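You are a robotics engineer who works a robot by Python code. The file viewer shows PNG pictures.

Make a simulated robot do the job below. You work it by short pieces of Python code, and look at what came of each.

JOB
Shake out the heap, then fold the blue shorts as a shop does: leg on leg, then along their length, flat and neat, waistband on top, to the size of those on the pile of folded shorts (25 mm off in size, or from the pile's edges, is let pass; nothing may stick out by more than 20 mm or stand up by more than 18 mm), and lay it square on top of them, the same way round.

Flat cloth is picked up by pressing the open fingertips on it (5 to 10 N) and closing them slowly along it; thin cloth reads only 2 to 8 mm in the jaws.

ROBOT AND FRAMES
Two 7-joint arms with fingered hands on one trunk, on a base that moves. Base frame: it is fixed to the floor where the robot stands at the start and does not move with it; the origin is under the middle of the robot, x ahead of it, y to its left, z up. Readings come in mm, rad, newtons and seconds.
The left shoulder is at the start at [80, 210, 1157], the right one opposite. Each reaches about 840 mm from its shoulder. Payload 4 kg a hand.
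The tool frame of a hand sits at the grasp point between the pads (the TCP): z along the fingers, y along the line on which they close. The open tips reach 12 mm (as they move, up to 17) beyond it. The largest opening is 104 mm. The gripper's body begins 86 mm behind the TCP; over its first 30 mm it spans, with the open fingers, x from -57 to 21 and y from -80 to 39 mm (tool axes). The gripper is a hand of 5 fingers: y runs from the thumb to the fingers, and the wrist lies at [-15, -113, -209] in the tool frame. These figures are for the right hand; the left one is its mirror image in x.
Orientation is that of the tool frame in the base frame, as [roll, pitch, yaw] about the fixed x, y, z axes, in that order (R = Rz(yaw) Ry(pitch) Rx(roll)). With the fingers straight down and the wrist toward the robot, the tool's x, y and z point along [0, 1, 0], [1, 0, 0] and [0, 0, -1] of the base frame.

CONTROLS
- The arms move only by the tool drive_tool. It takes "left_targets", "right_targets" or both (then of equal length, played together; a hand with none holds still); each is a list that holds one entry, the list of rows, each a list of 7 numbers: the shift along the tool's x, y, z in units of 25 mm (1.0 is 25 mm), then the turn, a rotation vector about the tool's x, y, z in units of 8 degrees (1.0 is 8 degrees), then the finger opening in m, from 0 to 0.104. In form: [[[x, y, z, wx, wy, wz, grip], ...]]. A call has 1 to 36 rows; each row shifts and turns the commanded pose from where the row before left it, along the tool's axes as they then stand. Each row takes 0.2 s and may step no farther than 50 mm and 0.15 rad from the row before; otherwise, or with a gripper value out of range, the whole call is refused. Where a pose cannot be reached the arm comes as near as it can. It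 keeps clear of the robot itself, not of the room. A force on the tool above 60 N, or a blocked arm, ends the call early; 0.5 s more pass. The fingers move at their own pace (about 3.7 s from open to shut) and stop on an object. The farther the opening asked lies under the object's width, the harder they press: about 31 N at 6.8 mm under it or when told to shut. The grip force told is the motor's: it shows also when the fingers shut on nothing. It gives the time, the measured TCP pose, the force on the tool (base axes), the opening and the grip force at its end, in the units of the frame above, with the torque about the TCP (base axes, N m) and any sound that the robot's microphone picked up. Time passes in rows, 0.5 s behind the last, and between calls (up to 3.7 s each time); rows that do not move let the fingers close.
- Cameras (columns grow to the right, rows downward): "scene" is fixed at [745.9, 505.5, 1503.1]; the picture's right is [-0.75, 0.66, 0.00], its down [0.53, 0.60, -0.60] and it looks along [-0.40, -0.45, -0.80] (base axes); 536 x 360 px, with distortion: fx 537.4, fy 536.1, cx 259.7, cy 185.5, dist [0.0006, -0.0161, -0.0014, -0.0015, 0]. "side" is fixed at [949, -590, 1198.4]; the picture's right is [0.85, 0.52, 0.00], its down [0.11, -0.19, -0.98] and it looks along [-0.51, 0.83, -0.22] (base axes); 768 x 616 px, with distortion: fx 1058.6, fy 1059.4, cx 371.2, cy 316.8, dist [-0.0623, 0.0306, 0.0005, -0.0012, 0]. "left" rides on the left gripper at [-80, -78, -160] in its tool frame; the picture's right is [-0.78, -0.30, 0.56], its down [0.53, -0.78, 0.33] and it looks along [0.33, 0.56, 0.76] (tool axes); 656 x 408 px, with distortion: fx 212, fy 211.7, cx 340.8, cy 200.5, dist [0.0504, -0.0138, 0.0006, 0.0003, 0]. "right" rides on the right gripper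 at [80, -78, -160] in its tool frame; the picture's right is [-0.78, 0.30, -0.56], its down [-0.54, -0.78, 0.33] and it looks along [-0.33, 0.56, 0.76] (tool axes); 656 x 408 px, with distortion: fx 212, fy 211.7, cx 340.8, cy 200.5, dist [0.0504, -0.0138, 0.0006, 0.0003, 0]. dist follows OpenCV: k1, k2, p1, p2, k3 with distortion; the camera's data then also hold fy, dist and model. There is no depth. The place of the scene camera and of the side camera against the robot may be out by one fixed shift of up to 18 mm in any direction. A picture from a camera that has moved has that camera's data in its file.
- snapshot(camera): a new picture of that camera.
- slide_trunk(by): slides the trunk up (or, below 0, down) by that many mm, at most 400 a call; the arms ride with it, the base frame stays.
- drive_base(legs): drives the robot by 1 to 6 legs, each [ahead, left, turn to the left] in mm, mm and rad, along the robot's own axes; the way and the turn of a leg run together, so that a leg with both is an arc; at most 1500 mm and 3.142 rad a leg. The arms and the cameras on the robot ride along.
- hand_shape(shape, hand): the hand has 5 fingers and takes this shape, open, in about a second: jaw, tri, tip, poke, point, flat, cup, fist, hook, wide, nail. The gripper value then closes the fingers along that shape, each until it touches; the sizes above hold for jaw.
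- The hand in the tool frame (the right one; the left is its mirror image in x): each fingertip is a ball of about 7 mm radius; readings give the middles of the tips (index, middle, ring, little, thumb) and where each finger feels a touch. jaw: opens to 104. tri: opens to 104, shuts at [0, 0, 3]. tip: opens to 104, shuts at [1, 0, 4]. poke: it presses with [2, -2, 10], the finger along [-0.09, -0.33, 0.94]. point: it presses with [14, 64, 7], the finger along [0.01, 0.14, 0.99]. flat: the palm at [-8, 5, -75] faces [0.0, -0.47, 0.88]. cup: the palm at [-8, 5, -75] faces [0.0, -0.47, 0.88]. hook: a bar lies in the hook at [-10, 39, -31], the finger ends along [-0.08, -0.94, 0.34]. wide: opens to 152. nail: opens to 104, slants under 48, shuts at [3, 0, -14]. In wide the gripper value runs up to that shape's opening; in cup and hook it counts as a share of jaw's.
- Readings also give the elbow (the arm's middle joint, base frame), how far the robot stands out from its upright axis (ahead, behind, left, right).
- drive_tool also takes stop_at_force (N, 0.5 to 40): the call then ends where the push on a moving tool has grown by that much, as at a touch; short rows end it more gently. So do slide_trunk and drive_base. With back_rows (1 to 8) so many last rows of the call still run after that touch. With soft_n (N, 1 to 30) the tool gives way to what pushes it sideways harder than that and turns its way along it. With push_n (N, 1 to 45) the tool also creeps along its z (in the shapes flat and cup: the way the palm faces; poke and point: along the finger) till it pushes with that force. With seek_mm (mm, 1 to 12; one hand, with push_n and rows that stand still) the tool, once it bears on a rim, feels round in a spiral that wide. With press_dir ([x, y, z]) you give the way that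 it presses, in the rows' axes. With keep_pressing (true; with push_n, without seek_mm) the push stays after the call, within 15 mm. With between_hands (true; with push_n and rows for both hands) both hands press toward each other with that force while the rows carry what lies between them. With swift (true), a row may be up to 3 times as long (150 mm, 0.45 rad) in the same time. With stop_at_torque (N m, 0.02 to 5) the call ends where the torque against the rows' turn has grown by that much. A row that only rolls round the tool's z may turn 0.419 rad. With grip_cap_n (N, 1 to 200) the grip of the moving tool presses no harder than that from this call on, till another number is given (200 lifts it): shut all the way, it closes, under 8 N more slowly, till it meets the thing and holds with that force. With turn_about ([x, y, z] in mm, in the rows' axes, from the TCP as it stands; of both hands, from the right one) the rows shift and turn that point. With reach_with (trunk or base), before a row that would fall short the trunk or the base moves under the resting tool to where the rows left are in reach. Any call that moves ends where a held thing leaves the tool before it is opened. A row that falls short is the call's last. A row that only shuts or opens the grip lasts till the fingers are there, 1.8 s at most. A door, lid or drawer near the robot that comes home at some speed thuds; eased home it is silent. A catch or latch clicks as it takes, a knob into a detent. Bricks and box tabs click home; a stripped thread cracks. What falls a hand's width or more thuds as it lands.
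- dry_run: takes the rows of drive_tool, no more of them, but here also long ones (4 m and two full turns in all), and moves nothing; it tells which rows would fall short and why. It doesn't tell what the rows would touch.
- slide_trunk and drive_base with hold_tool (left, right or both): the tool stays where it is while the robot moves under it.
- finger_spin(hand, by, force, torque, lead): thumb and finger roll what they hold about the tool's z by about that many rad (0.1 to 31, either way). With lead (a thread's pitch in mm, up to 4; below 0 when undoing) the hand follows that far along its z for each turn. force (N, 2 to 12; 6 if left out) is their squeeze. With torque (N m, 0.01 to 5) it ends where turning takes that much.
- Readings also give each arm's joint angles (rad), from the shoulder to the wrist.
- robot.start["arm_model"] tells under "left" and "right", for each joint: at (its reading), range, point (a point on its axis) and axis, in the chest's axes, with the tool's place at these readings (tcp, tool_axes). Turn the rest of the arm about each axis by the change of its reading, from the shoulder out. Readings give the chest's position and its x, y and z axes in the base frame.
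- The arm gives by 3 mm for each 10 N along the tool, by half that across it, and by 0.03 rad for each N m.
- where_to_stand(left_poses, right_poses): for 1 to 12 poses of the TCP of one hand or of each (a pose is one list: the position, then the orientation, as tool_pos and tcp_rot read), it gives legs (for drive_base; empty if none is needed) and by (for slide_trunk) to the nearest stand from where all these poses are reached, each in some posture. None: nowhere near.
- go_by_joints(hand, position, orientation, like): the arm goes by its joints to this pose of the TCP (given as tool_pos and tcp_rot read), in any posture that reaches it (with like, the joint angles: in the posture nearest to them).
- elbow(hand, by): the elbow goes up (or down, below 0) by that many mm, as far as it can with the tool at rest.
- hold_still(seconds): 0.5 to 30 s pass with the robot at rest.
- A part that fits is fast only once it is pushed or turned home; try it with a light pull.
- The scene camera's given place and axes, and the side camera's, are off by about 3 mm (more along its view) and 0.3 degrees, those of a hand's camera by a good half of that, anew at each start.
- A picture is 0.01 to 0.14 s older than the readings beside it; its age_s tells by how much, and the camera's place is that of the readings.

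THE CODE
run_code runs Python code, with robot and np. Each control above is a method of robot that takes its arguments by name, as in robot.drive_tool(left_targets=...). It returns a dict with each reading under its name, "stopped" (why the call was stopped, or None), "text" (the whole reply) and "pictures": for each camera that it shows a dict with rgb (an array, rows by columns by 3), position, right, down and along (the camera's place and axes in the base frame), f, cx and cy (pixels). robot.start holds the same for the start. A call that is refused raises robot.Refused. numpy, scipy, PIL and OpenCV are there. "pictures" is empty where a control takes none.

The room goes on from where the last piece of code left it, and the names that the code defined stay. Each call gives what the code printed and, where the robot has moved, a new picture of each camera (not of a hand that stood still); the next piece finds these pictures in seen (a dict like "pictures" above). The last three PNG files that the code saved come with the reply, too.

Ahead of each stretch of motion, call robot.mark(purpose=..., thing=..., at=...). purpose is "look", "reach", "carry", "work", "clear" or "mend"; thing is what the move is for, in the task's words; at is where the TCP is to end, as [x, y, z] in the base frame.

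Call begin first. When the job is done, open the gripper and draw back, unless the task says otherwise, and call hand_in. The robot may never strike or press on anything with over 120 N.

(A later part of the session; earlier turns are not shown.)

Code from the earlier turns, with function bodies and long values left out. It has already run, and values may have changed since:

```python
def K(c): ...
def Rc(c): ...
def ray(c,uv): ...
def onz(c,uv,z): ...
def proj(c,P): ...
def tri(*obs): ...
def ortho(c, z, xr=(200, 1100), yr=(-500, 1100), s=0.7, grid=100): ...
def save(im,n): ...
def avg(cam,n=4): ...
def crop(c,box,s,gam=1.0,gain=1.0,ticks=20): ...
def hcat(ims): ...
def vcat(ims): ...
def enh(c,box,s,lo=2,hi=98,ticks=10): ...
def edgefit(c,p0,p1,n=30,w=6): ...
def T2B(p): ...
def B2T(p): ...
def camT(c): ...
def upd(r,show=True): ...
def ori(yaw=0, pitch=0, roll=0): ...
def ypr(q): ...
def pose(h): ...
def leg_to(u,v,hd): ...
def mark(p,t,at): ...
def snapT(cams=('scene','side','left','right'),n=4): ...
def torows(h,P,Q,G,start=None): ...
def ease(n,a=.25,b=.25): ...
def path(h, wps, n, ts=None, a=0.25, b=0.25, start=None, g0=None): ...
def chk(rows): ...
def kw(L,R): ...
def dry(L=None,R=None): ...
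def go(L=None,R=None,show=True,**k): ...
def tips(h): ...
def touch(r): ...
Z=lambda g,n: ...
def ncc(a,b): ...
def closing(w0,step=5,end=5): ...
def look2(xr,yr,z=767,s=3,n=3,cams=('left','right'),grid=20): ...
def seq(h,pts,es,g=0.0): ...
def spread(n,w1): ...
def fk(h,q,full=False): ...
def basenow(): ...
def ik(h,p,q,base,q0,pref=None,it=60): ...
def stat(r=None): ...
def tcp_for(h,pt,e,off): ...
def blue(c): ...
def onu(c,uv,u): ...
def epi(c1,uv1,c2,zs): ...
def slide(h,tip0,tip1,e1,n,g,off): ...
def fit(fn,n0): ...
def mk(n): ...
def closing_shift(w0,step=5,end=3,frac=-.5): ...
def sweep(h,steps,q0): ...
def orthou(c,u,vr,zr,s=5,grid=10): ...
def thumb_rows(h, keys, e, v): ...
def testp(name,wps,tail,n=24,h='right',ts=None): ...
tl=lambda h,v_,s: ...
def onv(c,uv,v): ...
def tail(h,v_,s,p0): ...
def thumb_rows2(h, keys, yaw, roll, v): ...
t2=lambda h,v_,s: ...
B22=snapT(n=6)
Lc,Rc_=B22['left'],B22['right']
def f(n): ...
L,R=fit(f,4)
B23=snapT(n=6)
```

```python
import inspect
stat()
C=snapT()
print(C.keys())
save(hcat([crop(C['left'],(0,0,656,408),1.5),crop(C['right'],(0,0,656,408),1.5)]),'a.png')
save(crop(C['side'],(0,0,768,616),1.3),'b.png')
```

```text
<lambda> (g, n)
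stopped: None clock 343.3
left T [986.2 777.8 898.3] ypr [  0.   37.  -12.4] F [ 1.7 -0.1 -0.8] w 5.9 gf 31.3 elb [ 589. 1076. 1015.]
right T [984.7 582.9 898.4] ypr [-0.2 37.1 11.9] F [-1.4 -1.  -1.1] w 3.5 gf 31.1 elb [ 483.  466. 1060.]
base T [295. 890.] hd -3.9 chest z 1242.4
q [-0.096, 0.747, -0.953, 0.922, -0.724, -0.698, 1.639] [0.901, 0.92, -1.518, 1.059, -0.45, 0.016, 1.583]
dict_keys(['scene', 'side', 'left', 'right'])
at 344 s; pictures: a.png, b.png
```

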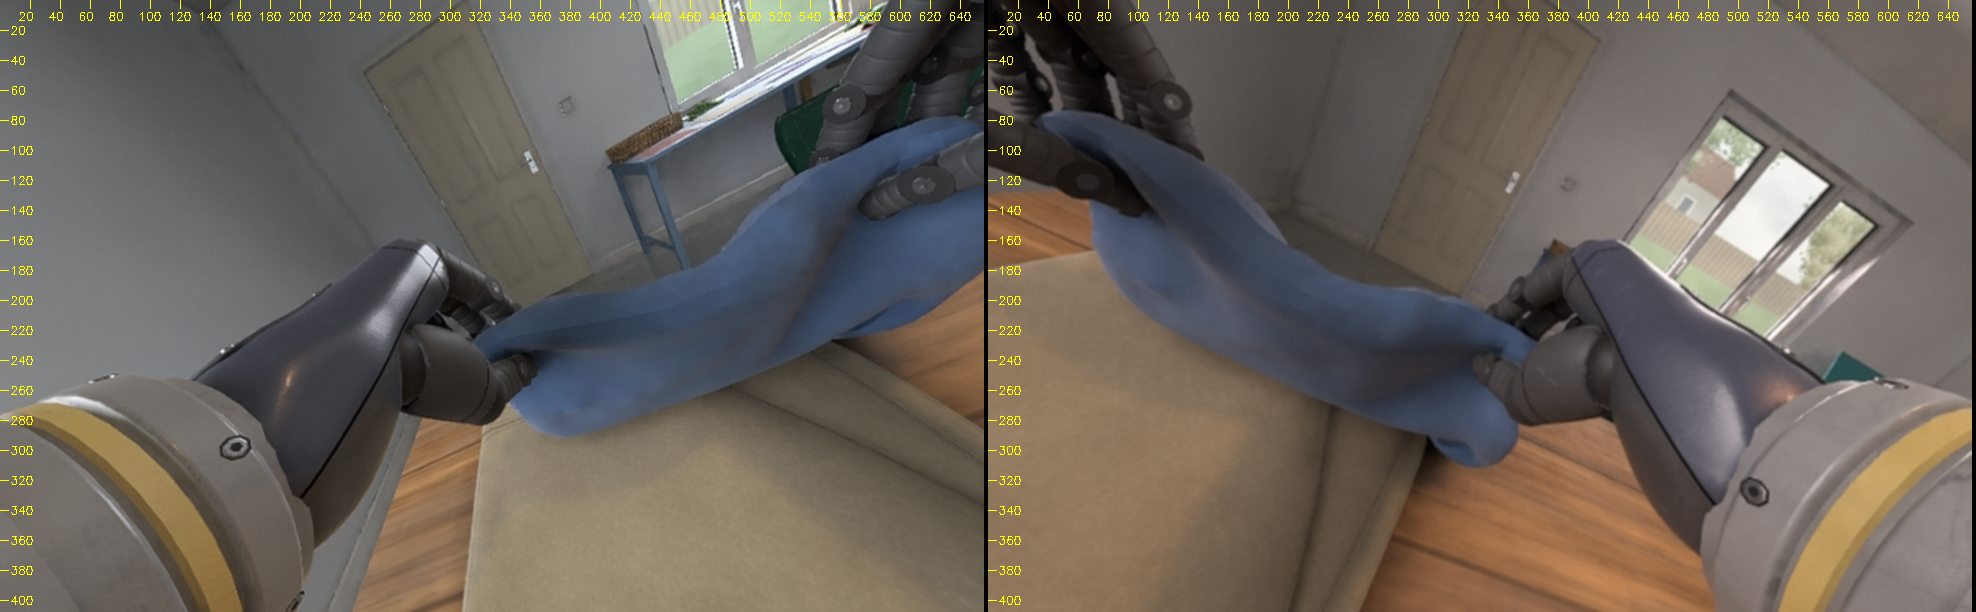

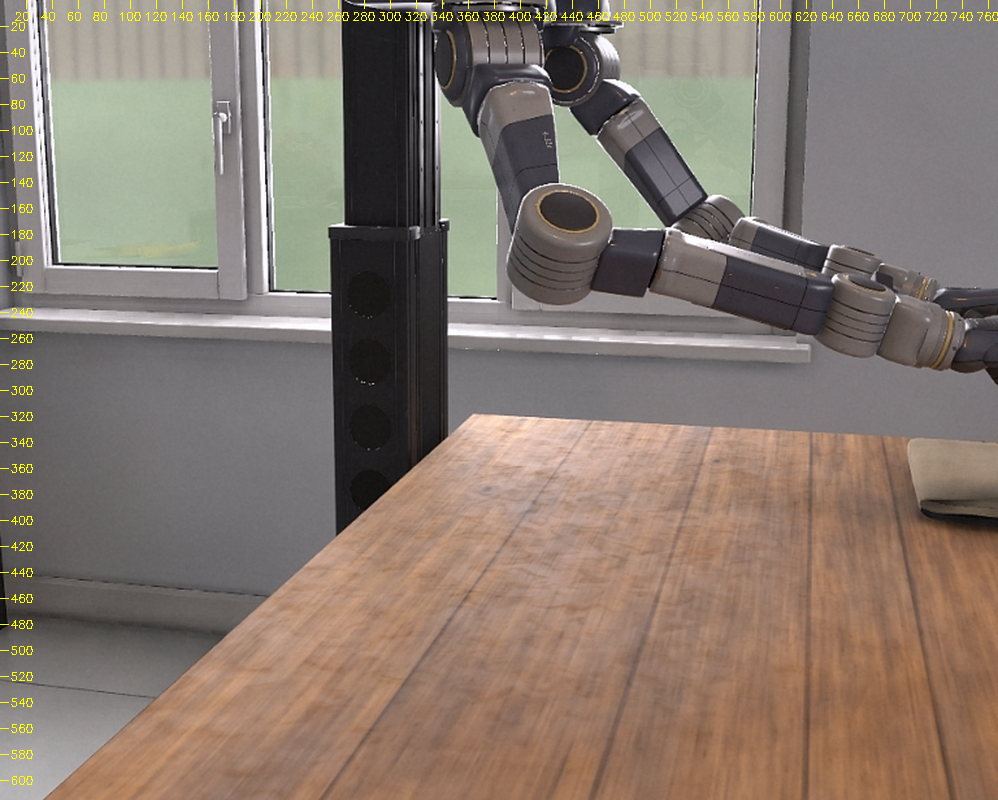

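```python
save(crop(C['right'],(230,200,400,340),6,gam=0.8),'a.png')
def mk(n):
    L=path('left',[((950,810,890),(0,38,-12),0),((922,838,880),(0,38,-12),0)],n)
    R=path('right',[((949,615,890),(0,38,12),0),((921,643,880),(0,38,12),0)],n)
    return L,R
L,R=fit(mk,12)
print(len(L), L[0], L[-1])
print(dry(L,R))
```

```text
12 [0.03658614327801763, -0.04573900615262632, -0.03230622896959569, -0.006159652580171182, 0.0022914818843393116, 0.0016075371287820038, 0.0] [0.042926203843814514, -0.04626097828568077, -0.022017642155408232, 0.0, 0.0, 0.0, 0.0]
steps [(np.float64(10.0), np.float64(0.005)), (np.float64(10.0), np.float64(0.004))]
every row is in reach
left fingertips at the last pose, as now bent (base frame): [[630.0, 1079.0, 886.0], [626.0, 1099.0, 884.0], [615.0, 1113.0, 878.0], [605.0, 1128.0, 887.0], [613.0, 1080.0, 877.0]]
right fingertips at the last pose, as now bent (base frame): [[684.0, 911.0, 886.0], [691.0, 891.0, 882.0], [689.0, 873.0, 877.0], [691.0, 856.0, 885.0], [671.0, 900.0, 877.0]]
None
at 344 s; pictures: scene, side, a.png
```

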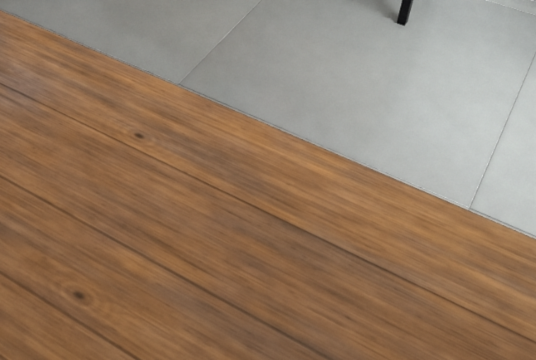

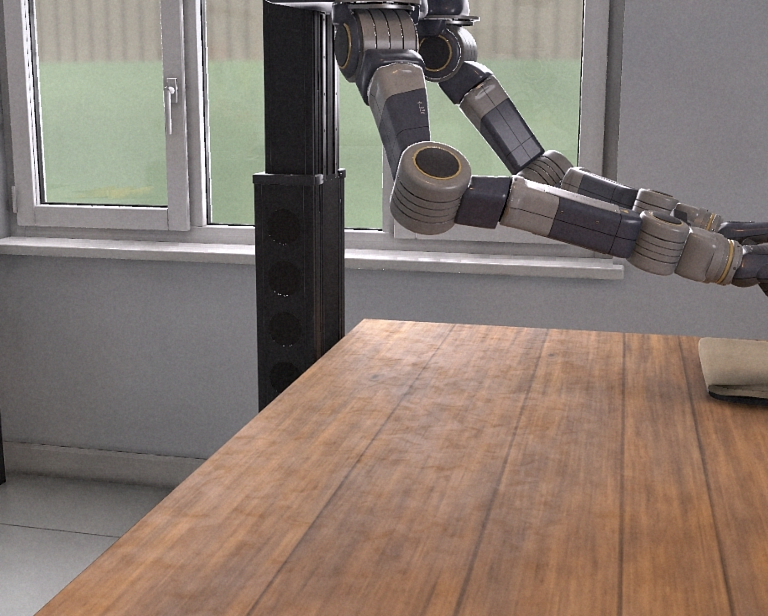

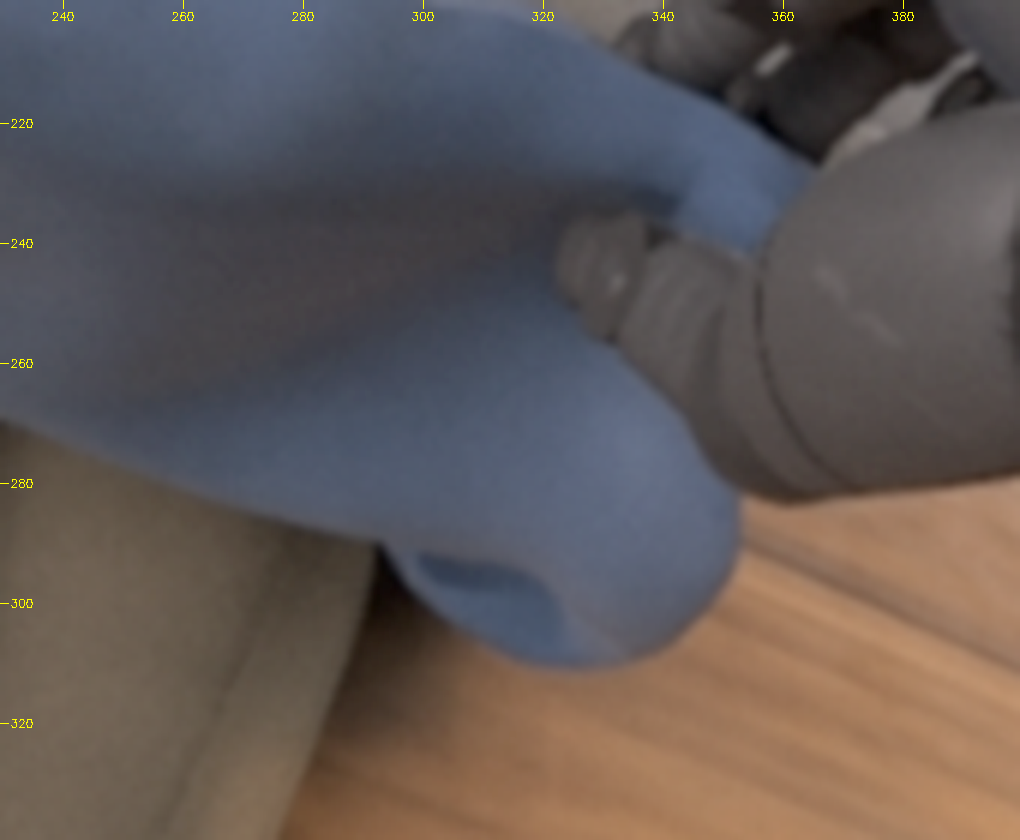

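```python
def mk(n):
    L=path('left',[((950,811,892),(0,38,-12),0)],n,b=0.15)
    R=path('right',[((949,616,892),(0,38,12),0)],n,b=0.15)
    return L,R
L,R=fit(mk,9)
mark('carry','blue shorts',(949,616,892))
go(L,R)
C=snapT(('left','right'))
save(hcat([crop(C['left'],(300,100,656,360),2.5,gam=0.8),crop(C['right'],(50,100,406,360),2.5,gam=0.8)]),'a.png')
save(crop(C['right'],(230,200,400,340),6,gam=0.8),'b.png')
```

```text
stopped: None clock 346.0
left T [950.2 811.3 892.1] ypr [ -0.1  38.  -12.2] F [ 2.9 -0.9 -1.1] w 5.9 gf 31.1 elb [ 551. 1110.  988.]
right T [948.4 615.6 892.5] ypr [ 0.  38.1 12.1] F [-1.1 -1.4  0.4] w 3.5 gf 30.8 elb [ 449.  472. 1037.]
base T [295. 890.] hd -3.9 chest z 1243.2
q [0.073, 0.588, -1.016, 1.145, -0.794, -0.717, 1.578] [1.014, 0.813, -1.574, 1.241, -0.49, -0.073, 1.52]
at 347 s; pictures: scene, right, left, side, a.png, b.png
```

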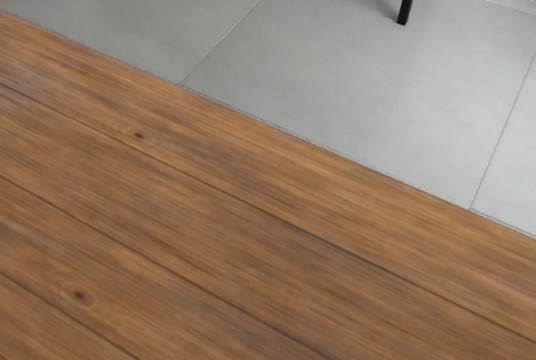

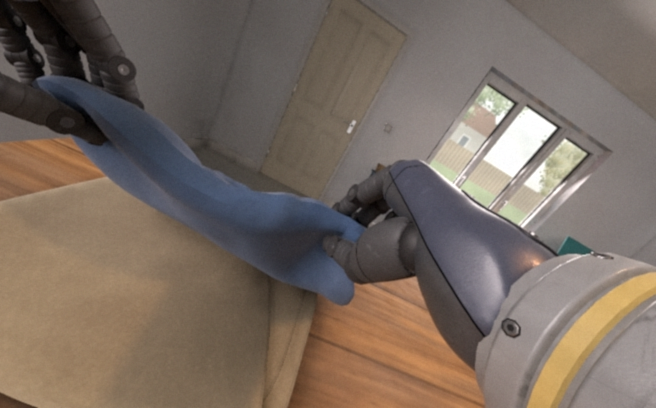

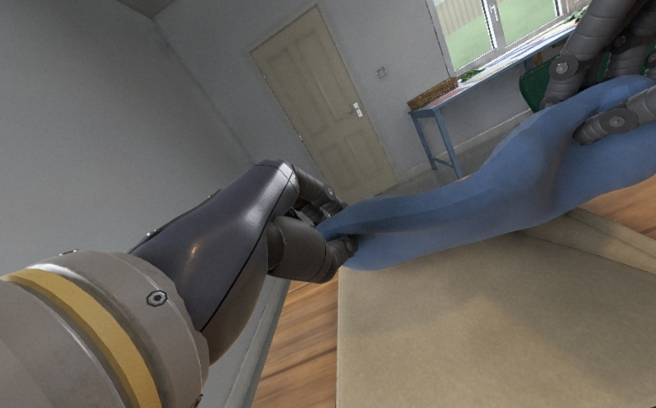

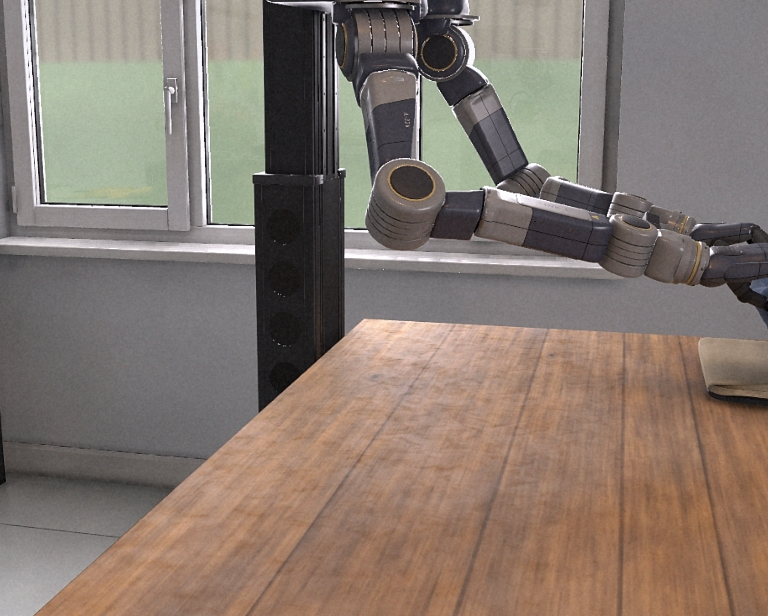

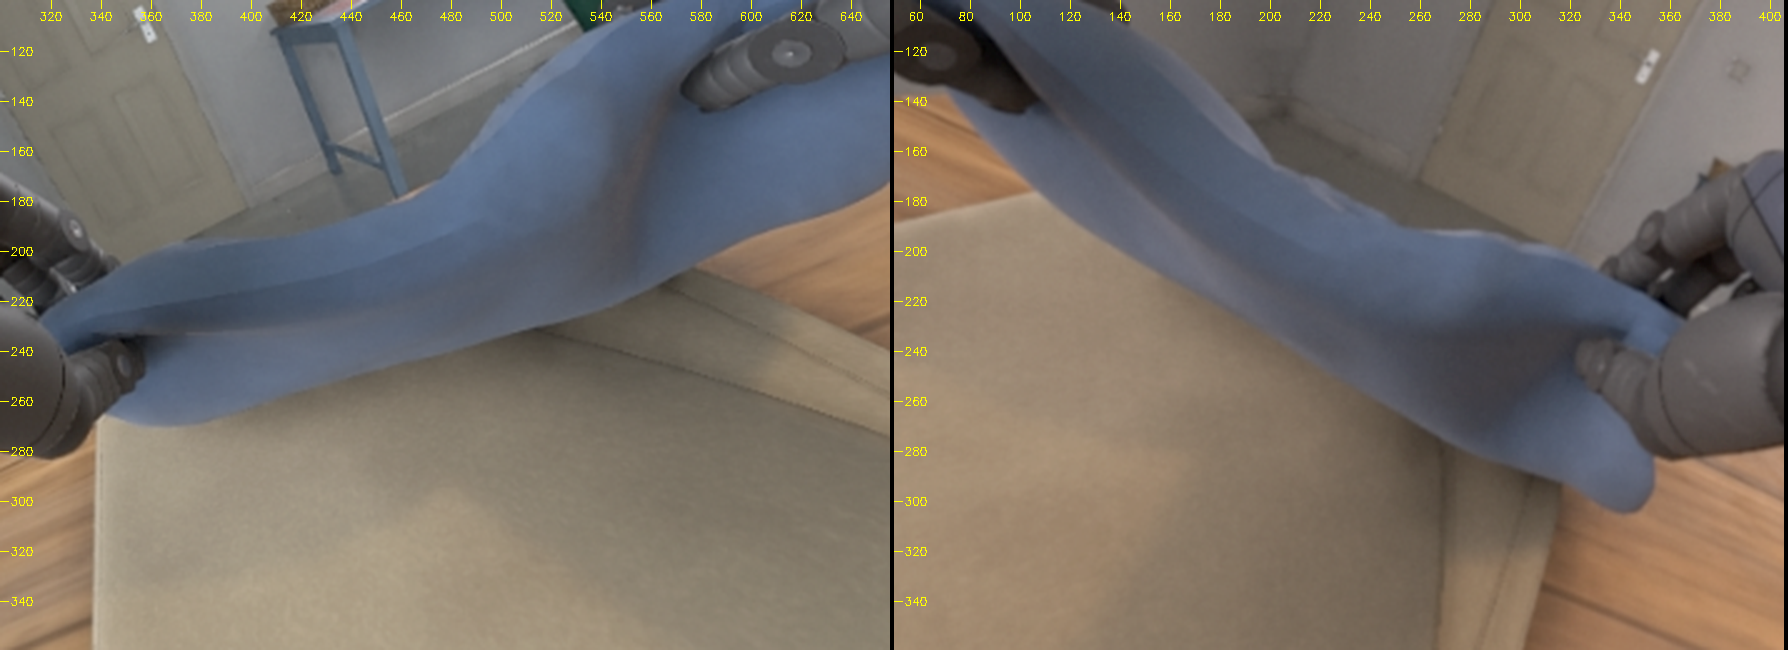

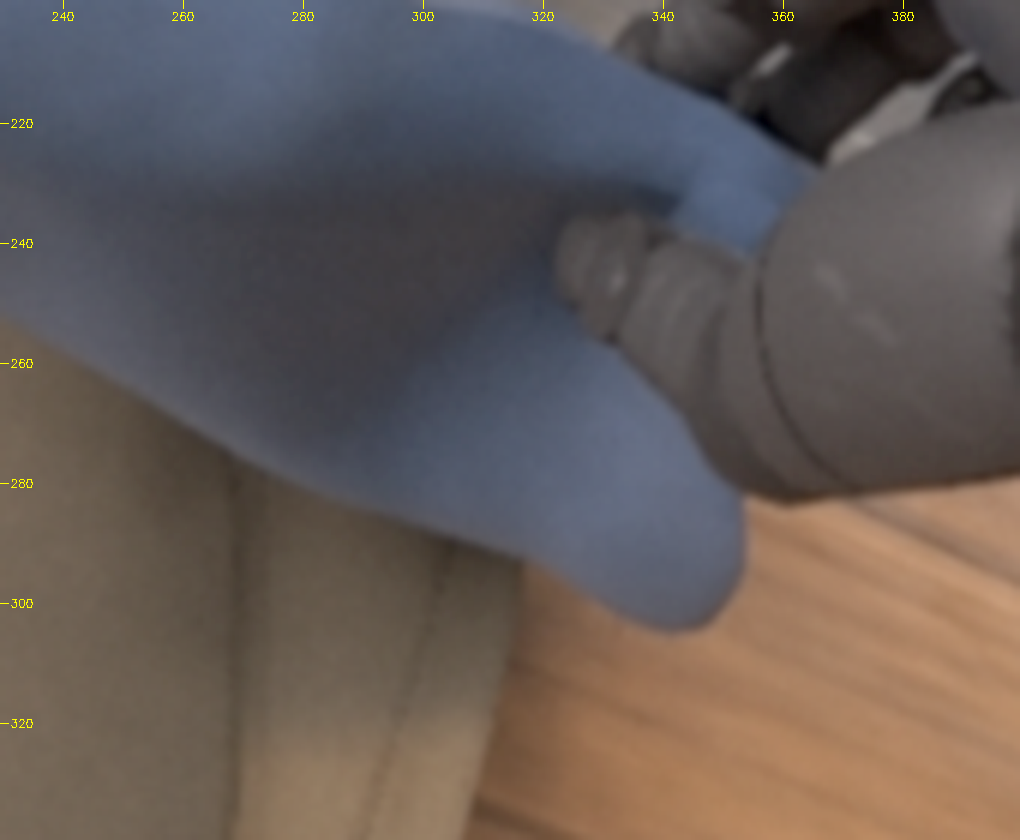

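```python
def mk(n):
    L=path('left',[((920,838,880),(0,38,-12),0)],n,a=0.15)
    R=path('right',[((919,643,880),(0,38,12),0)],n,a=0.15)
    return L,R
L,R=fit(mk,8)
mark('carry','blue shorts',(919,643,880))
go(L,R)
C=snapT(('left','right'))
save(hcat([crop(C['left'],(300,100,656,360),2.5,gam=0.8),crop(C['right'],(50,100,406,360),2.5,gam=0.8)]),'a.png')
save(crop(C['right'],(230,200,400,340),6,gam=0.8),'b.png')
```

```text
stopped: None clock 349.2
left T [920.2 837.6 880.9] ypr [  0.3  38.  -12. ] F [ 2.6 -0.7 -1.2] w 5.9 gf 30.9 elb [ 510. 1125.  967.]
right T [919.4 643.1 880.2] ypr [ 0.  38.1 12.1] F [-0.8 -1.1 -1.7] w 3.5 gf 30.7 elb [ 427.  480. 1021.]
base T [295. 890.] hd -3.9 chest z 1242.2
q [0.202, 0.445, -1.045, 1.283, -0.866, -0.698, 1.52] [1.094, 0.735, -1.653, 1.351, -0.613, -0.141, 1.567]
at 349 s; pictures: scene, right, left, side, a.png, b.png
```

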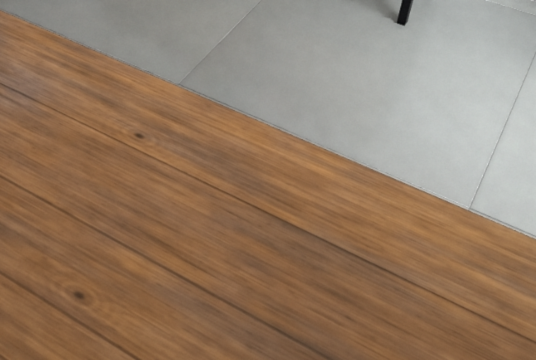

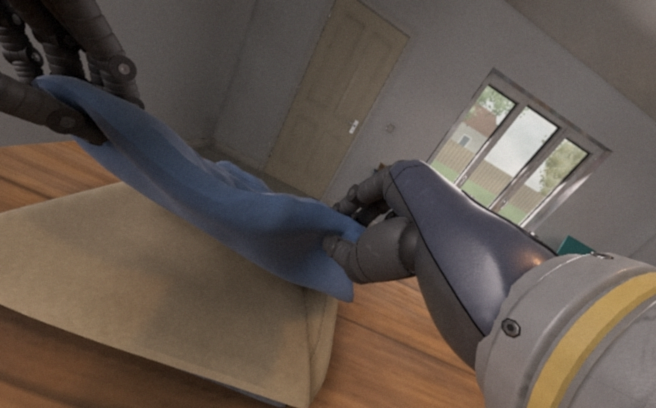

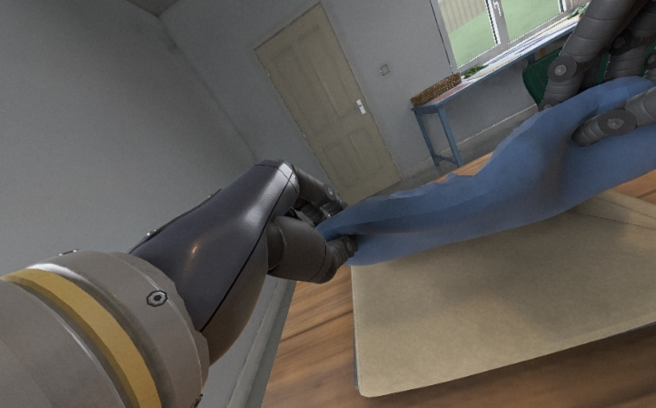

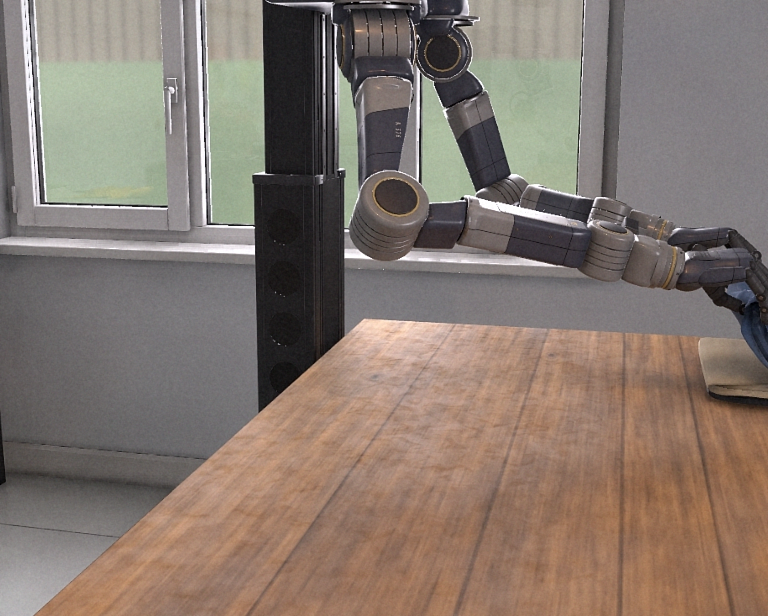

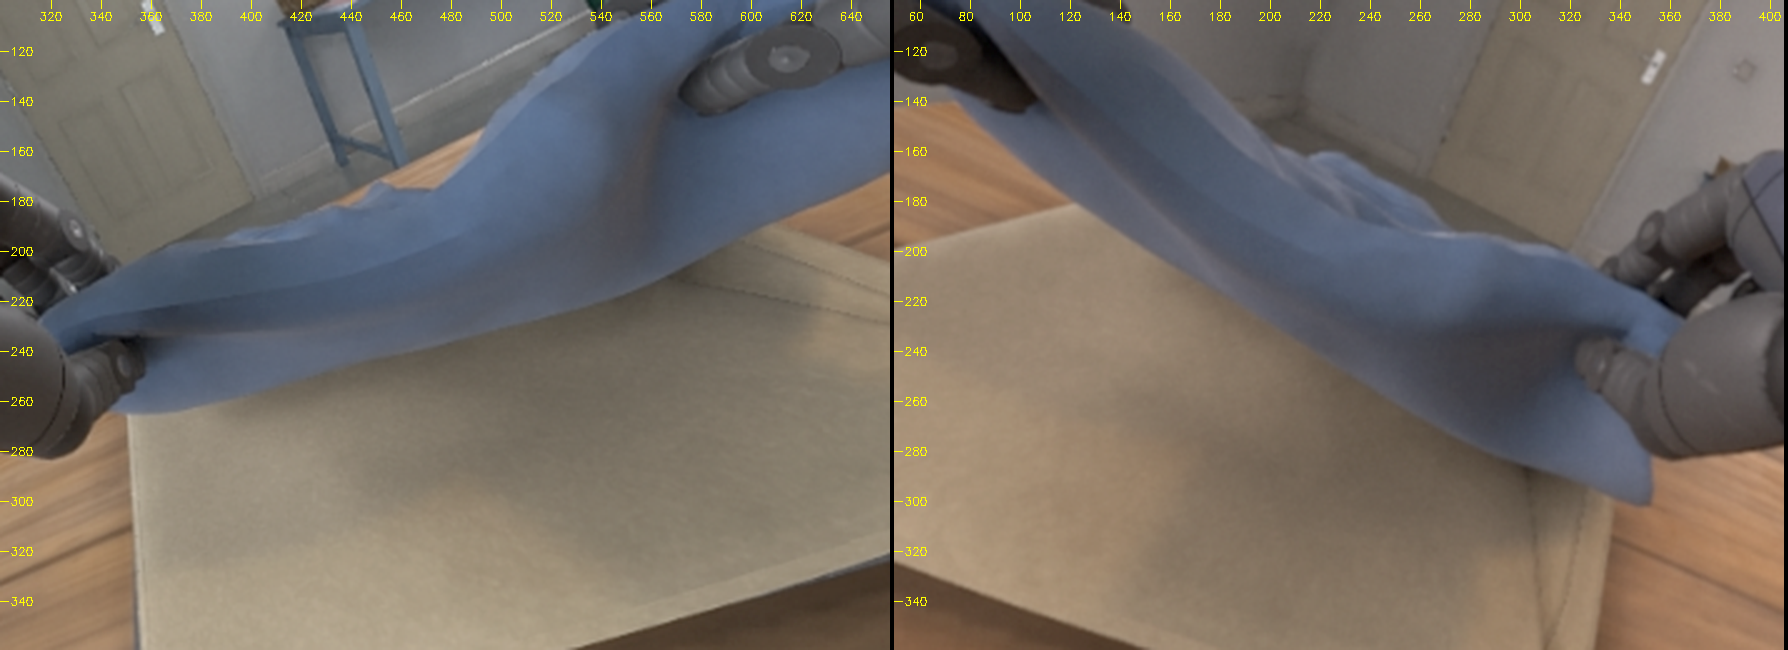

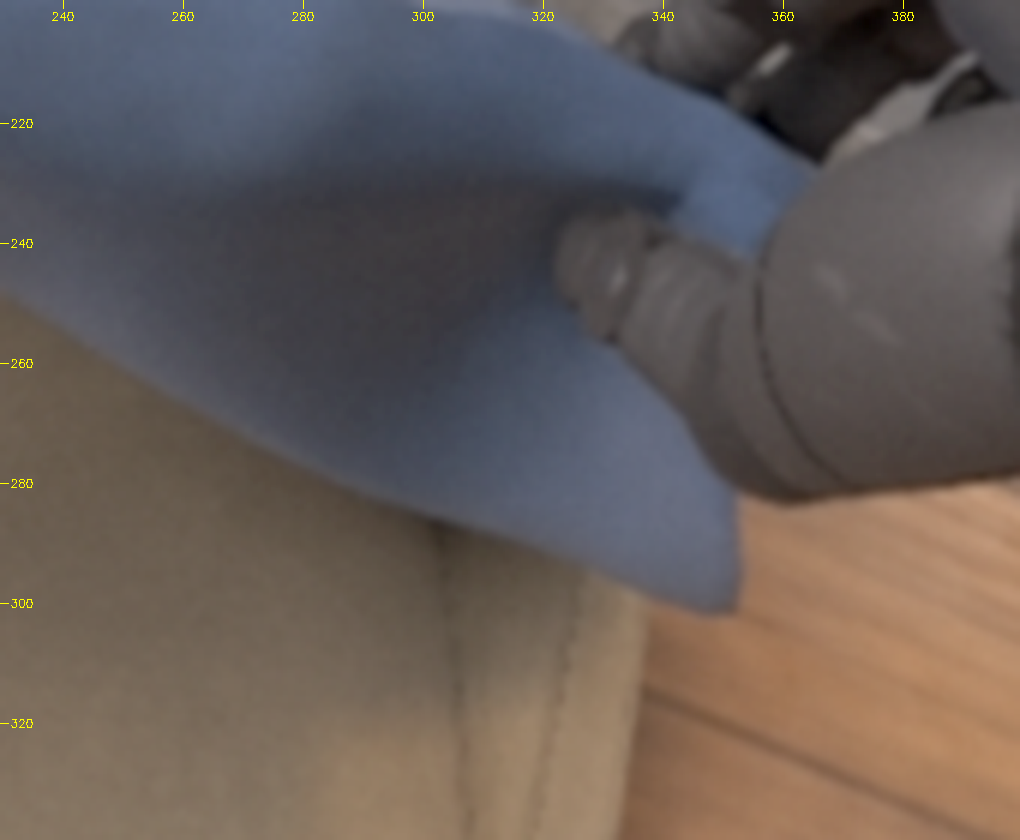

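```python
C=snapT()
save(crop(C['side'],(660,220,768,420),6,gam=0.8),'a.png')
for z in (790,795,800,810):
    print(z, onz(C['right'],(352,301),z).round(), onz(C['left'],(350,264),z).round(), onz(C['left'],(370,264),z).round())
save(hcat([ortho(C['left'],795,(820,1160),(540,920),2.5,20),ortho(C['right'],795,(820,1160),(540,920),2.5,20)]),'b.png')
```

```text
790 [962. 573. 790.] [1017.  877.  790.] [998. 847. 790.]
795 [956. 576. 795.] [1010.  875.  795.] [991. 845. 795.]
800 [950. 580. 800.] [1003.  872.  800.] [984. 844. 800.]
810 [938. 586. 810.] [988. 868. 810.] [971. 841. 810.]
at 349 s; pictures: a.png, b.png
```

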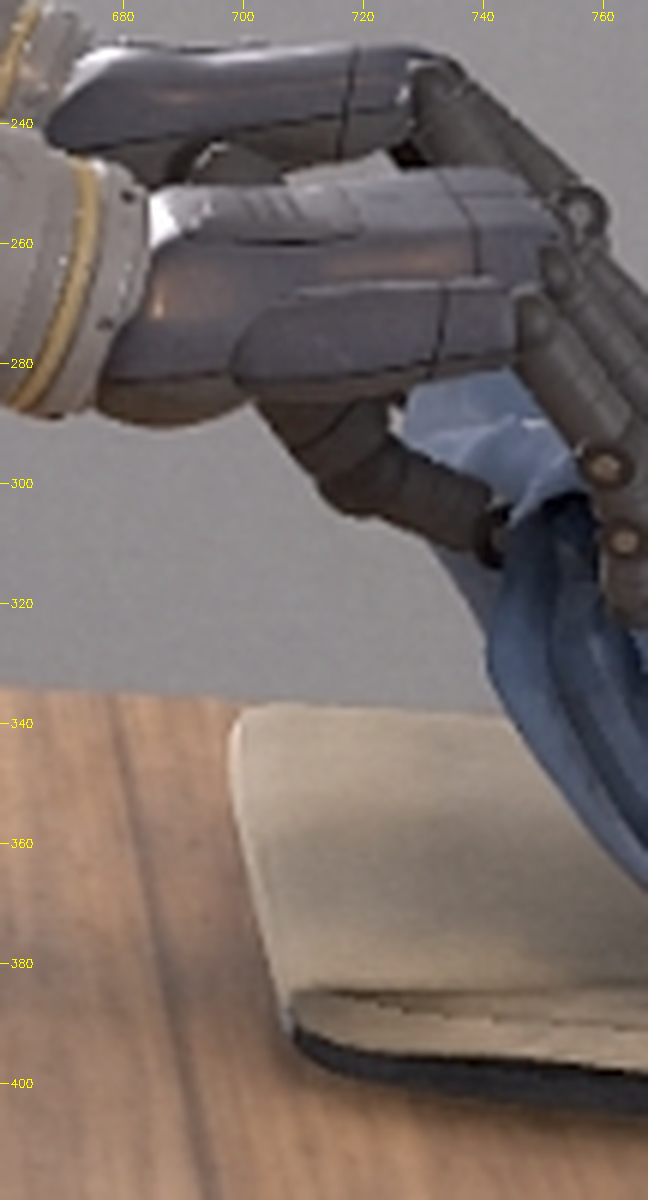

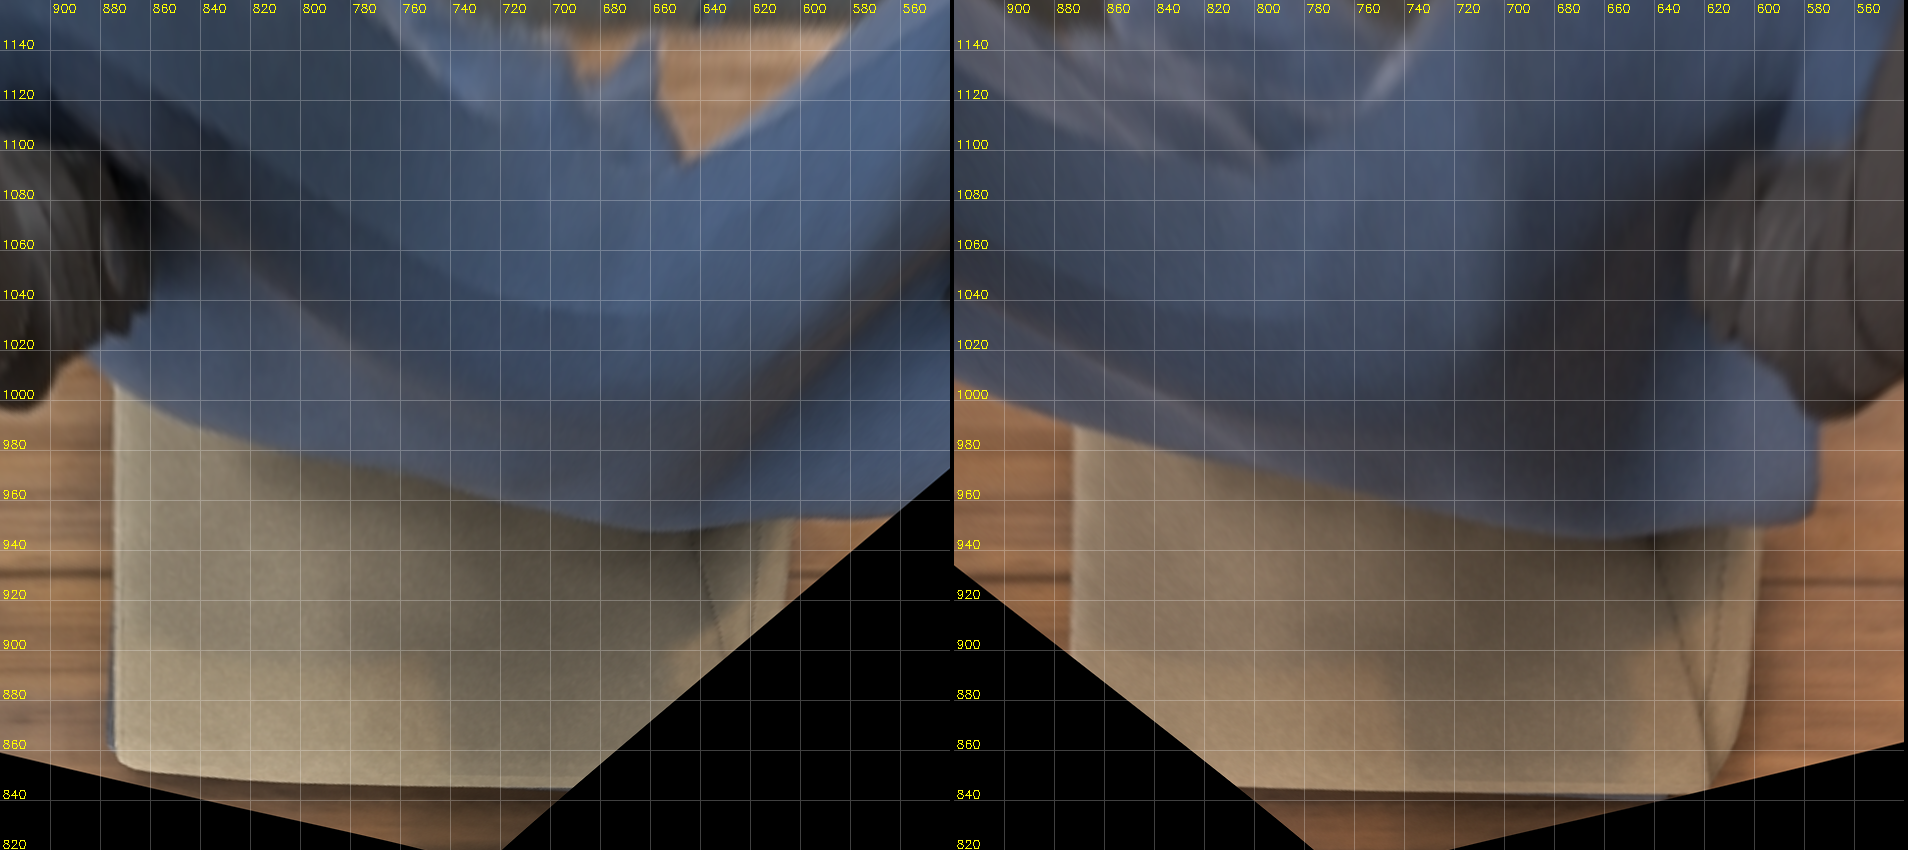

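```python
save(vcat([crop(C['left'],(360,130,520,220),8,gam=0.7),crop(C['right'],(150,130,310,220),8,gam=0.7)]),'a.png')
for z in (815,825,835):
    print(z, onz(C['left'],(451,173),z).round(), onz(C['left'],(432,183),z).round(), onz(C['right'],(222,160),z).round(), onz(C['right'],(262,181),z).round())
print(C['left']['position'],C['right']['position'])
```

```text
815 [1096.  675.  815.] [1094.  708.  815.] [1127.  839.  815.] [1122.  764.  815.]
825 [1074.  682.  825.] [1072.  713.  825.] [1102.  829.  825.] [1098.  759.  825.]
835 [1052.  690.  835.] [1050.  719.  835.] [1078.  819.  835.] [1074.  754.  835.]
[752.3637222  791.41161826 969.7       ] [750.91677404 688.12315646 968.8       ]
at 349 s; pictures: a.png
```

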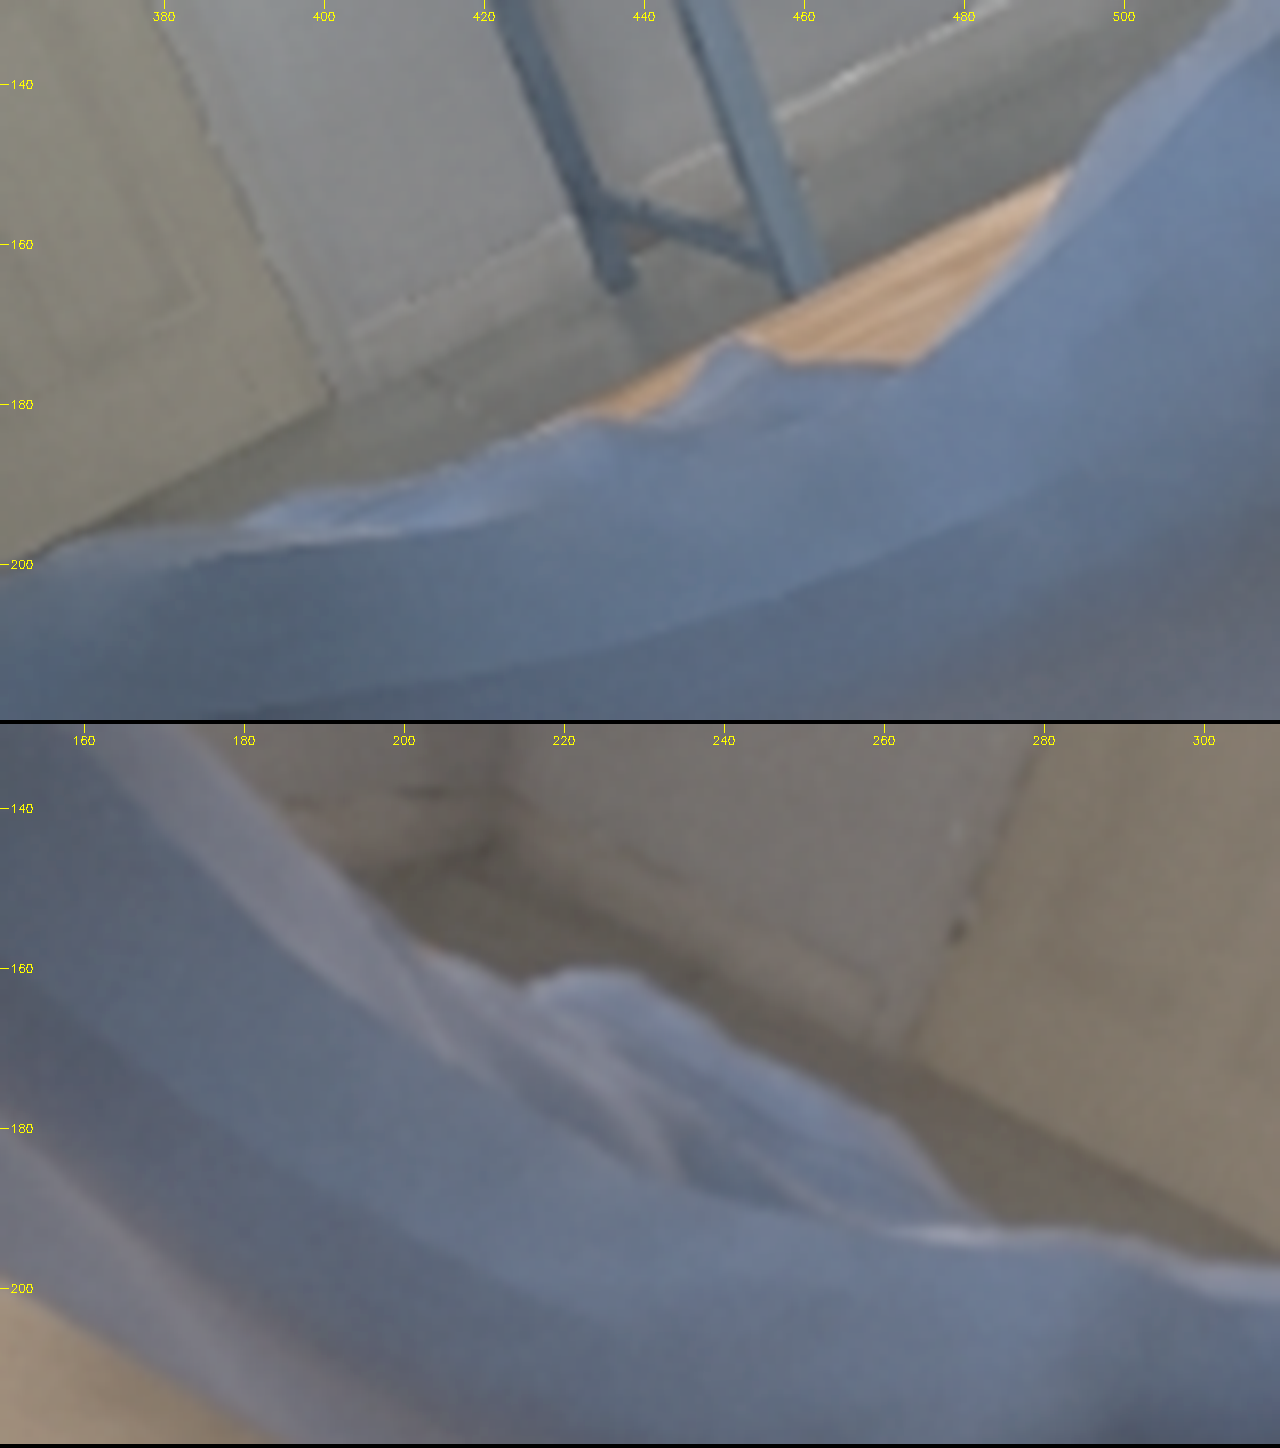

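```python
def mk(n):
    L=path('left',[((897,843,858),(0,41,-12),0),((885,842,832),(0,43,-12),0),((885,841,815),(0,44,-12),0)],n)
    R=path('right',[((896,648,858),(0,41,12),0),((883,646,832),(0,43,12),0),((883,645,815),(0,44,12),0)],n)
    return L,R
L,R=fit(mk,13)
dry(L,R)
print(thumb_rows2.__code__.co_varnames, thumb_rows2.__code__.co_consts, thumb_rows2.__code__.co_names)
print(tips('left'),tips('right'))
```

```text
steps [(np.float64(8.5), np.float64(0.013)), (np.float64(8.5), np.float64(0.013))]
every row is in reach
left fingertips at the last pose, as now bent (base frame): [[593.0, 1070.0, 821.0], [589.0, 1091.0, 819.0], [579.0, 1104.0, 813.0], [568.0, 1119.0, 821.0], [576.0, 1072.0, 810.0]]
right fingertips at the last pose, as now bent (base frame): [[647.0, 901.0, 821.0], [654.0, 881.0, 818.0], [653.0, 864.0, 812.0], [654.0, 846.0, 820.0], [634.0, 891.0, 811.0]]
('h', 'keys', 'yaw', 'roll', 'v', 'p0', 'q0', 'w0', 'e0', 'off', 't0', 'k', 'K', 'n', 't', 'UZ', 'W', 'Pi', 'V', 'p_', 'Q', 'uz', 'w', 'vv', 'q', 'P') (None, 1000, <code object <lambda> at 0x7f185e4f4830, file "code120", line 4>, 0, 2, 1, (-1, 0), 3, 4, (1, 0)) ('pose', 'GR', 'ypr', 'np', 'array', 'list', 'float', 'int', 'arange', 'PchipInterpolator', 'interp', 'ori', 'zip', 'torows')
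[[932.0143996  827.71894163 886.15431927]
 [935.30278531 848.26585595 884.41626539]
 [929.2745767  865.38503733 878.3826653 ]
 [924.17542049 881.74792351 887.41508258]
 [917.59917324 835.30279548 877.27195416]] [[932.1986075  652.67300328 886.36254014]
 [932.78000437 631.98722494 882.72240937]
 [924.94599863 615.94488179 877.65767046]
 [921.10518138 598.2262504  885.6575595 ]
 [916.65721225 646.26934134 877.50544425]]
at 349 s; pictures: scene, side
```

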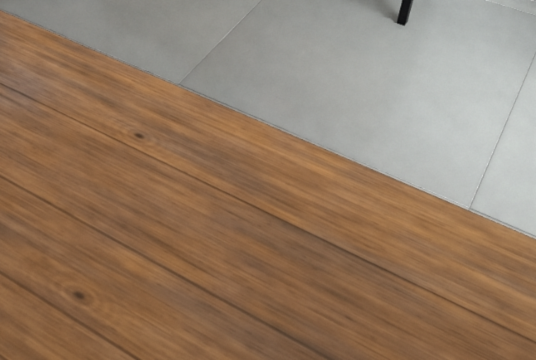

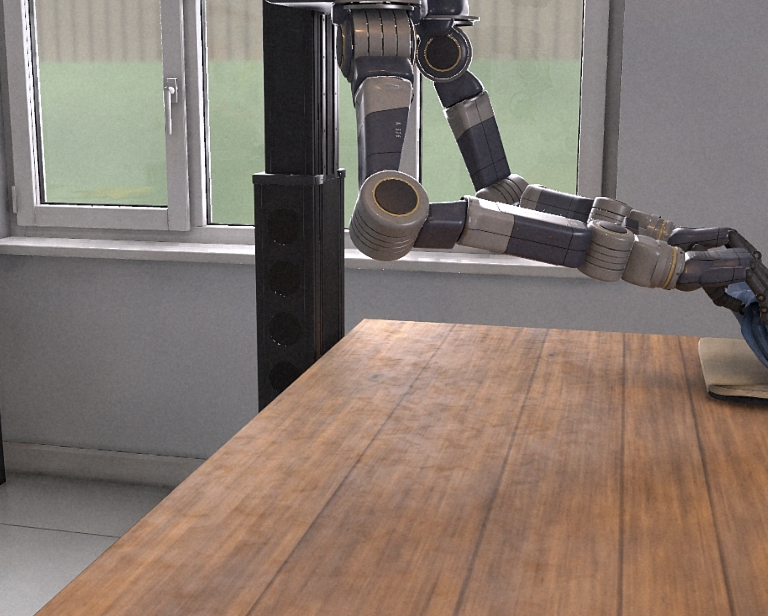

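```python
mark('carry','blue shorts',(883,645,815))
go(L,R)
C=snapT(); B24=C
save(hcat([crop(C['left'],(300,60,656,360),2.5,gam=0.8),crop(C['right'],(50,60,406,360),2.5,gam=0.8)]),'a.png')
save(crop(C['side'],(640,260,768,420),6,gam=0.8),'b.png')
save(hcat([ortho(C['left'],815,(820,1160),(540,920),2.5,20),ortho(C['right'],815,(820,1160),(540,920),2.5,20)]),'c.png')
```

```text
stopped: None clock 353.3
left T [885.2 841.8 814. ] ypr [ -0.4  44.1 -11.5] F [ 1.7 -0.7  2.1] w 5.9 gf 30.9 elb [ 476. 1125.  956.]
right T [883.3 644.5 814.5] ypr [ 0.3 44.  11.7] F [-2.5  0.1 -0.4] w 3.5 gf 31.3 elb [368. 606. 950.]
base T [295. 890.] hd -3.9 chest z 1242.7
q [0.237, 0.321, -1.145, 1.105, -1.422, -0.691, 2.039] [1.169, 0.239, -1.237, 1.19, -0.81, 0.284, 1.14]
at 356 s; pictures: scene, right, left, side, a.png, b.png, c.png
```

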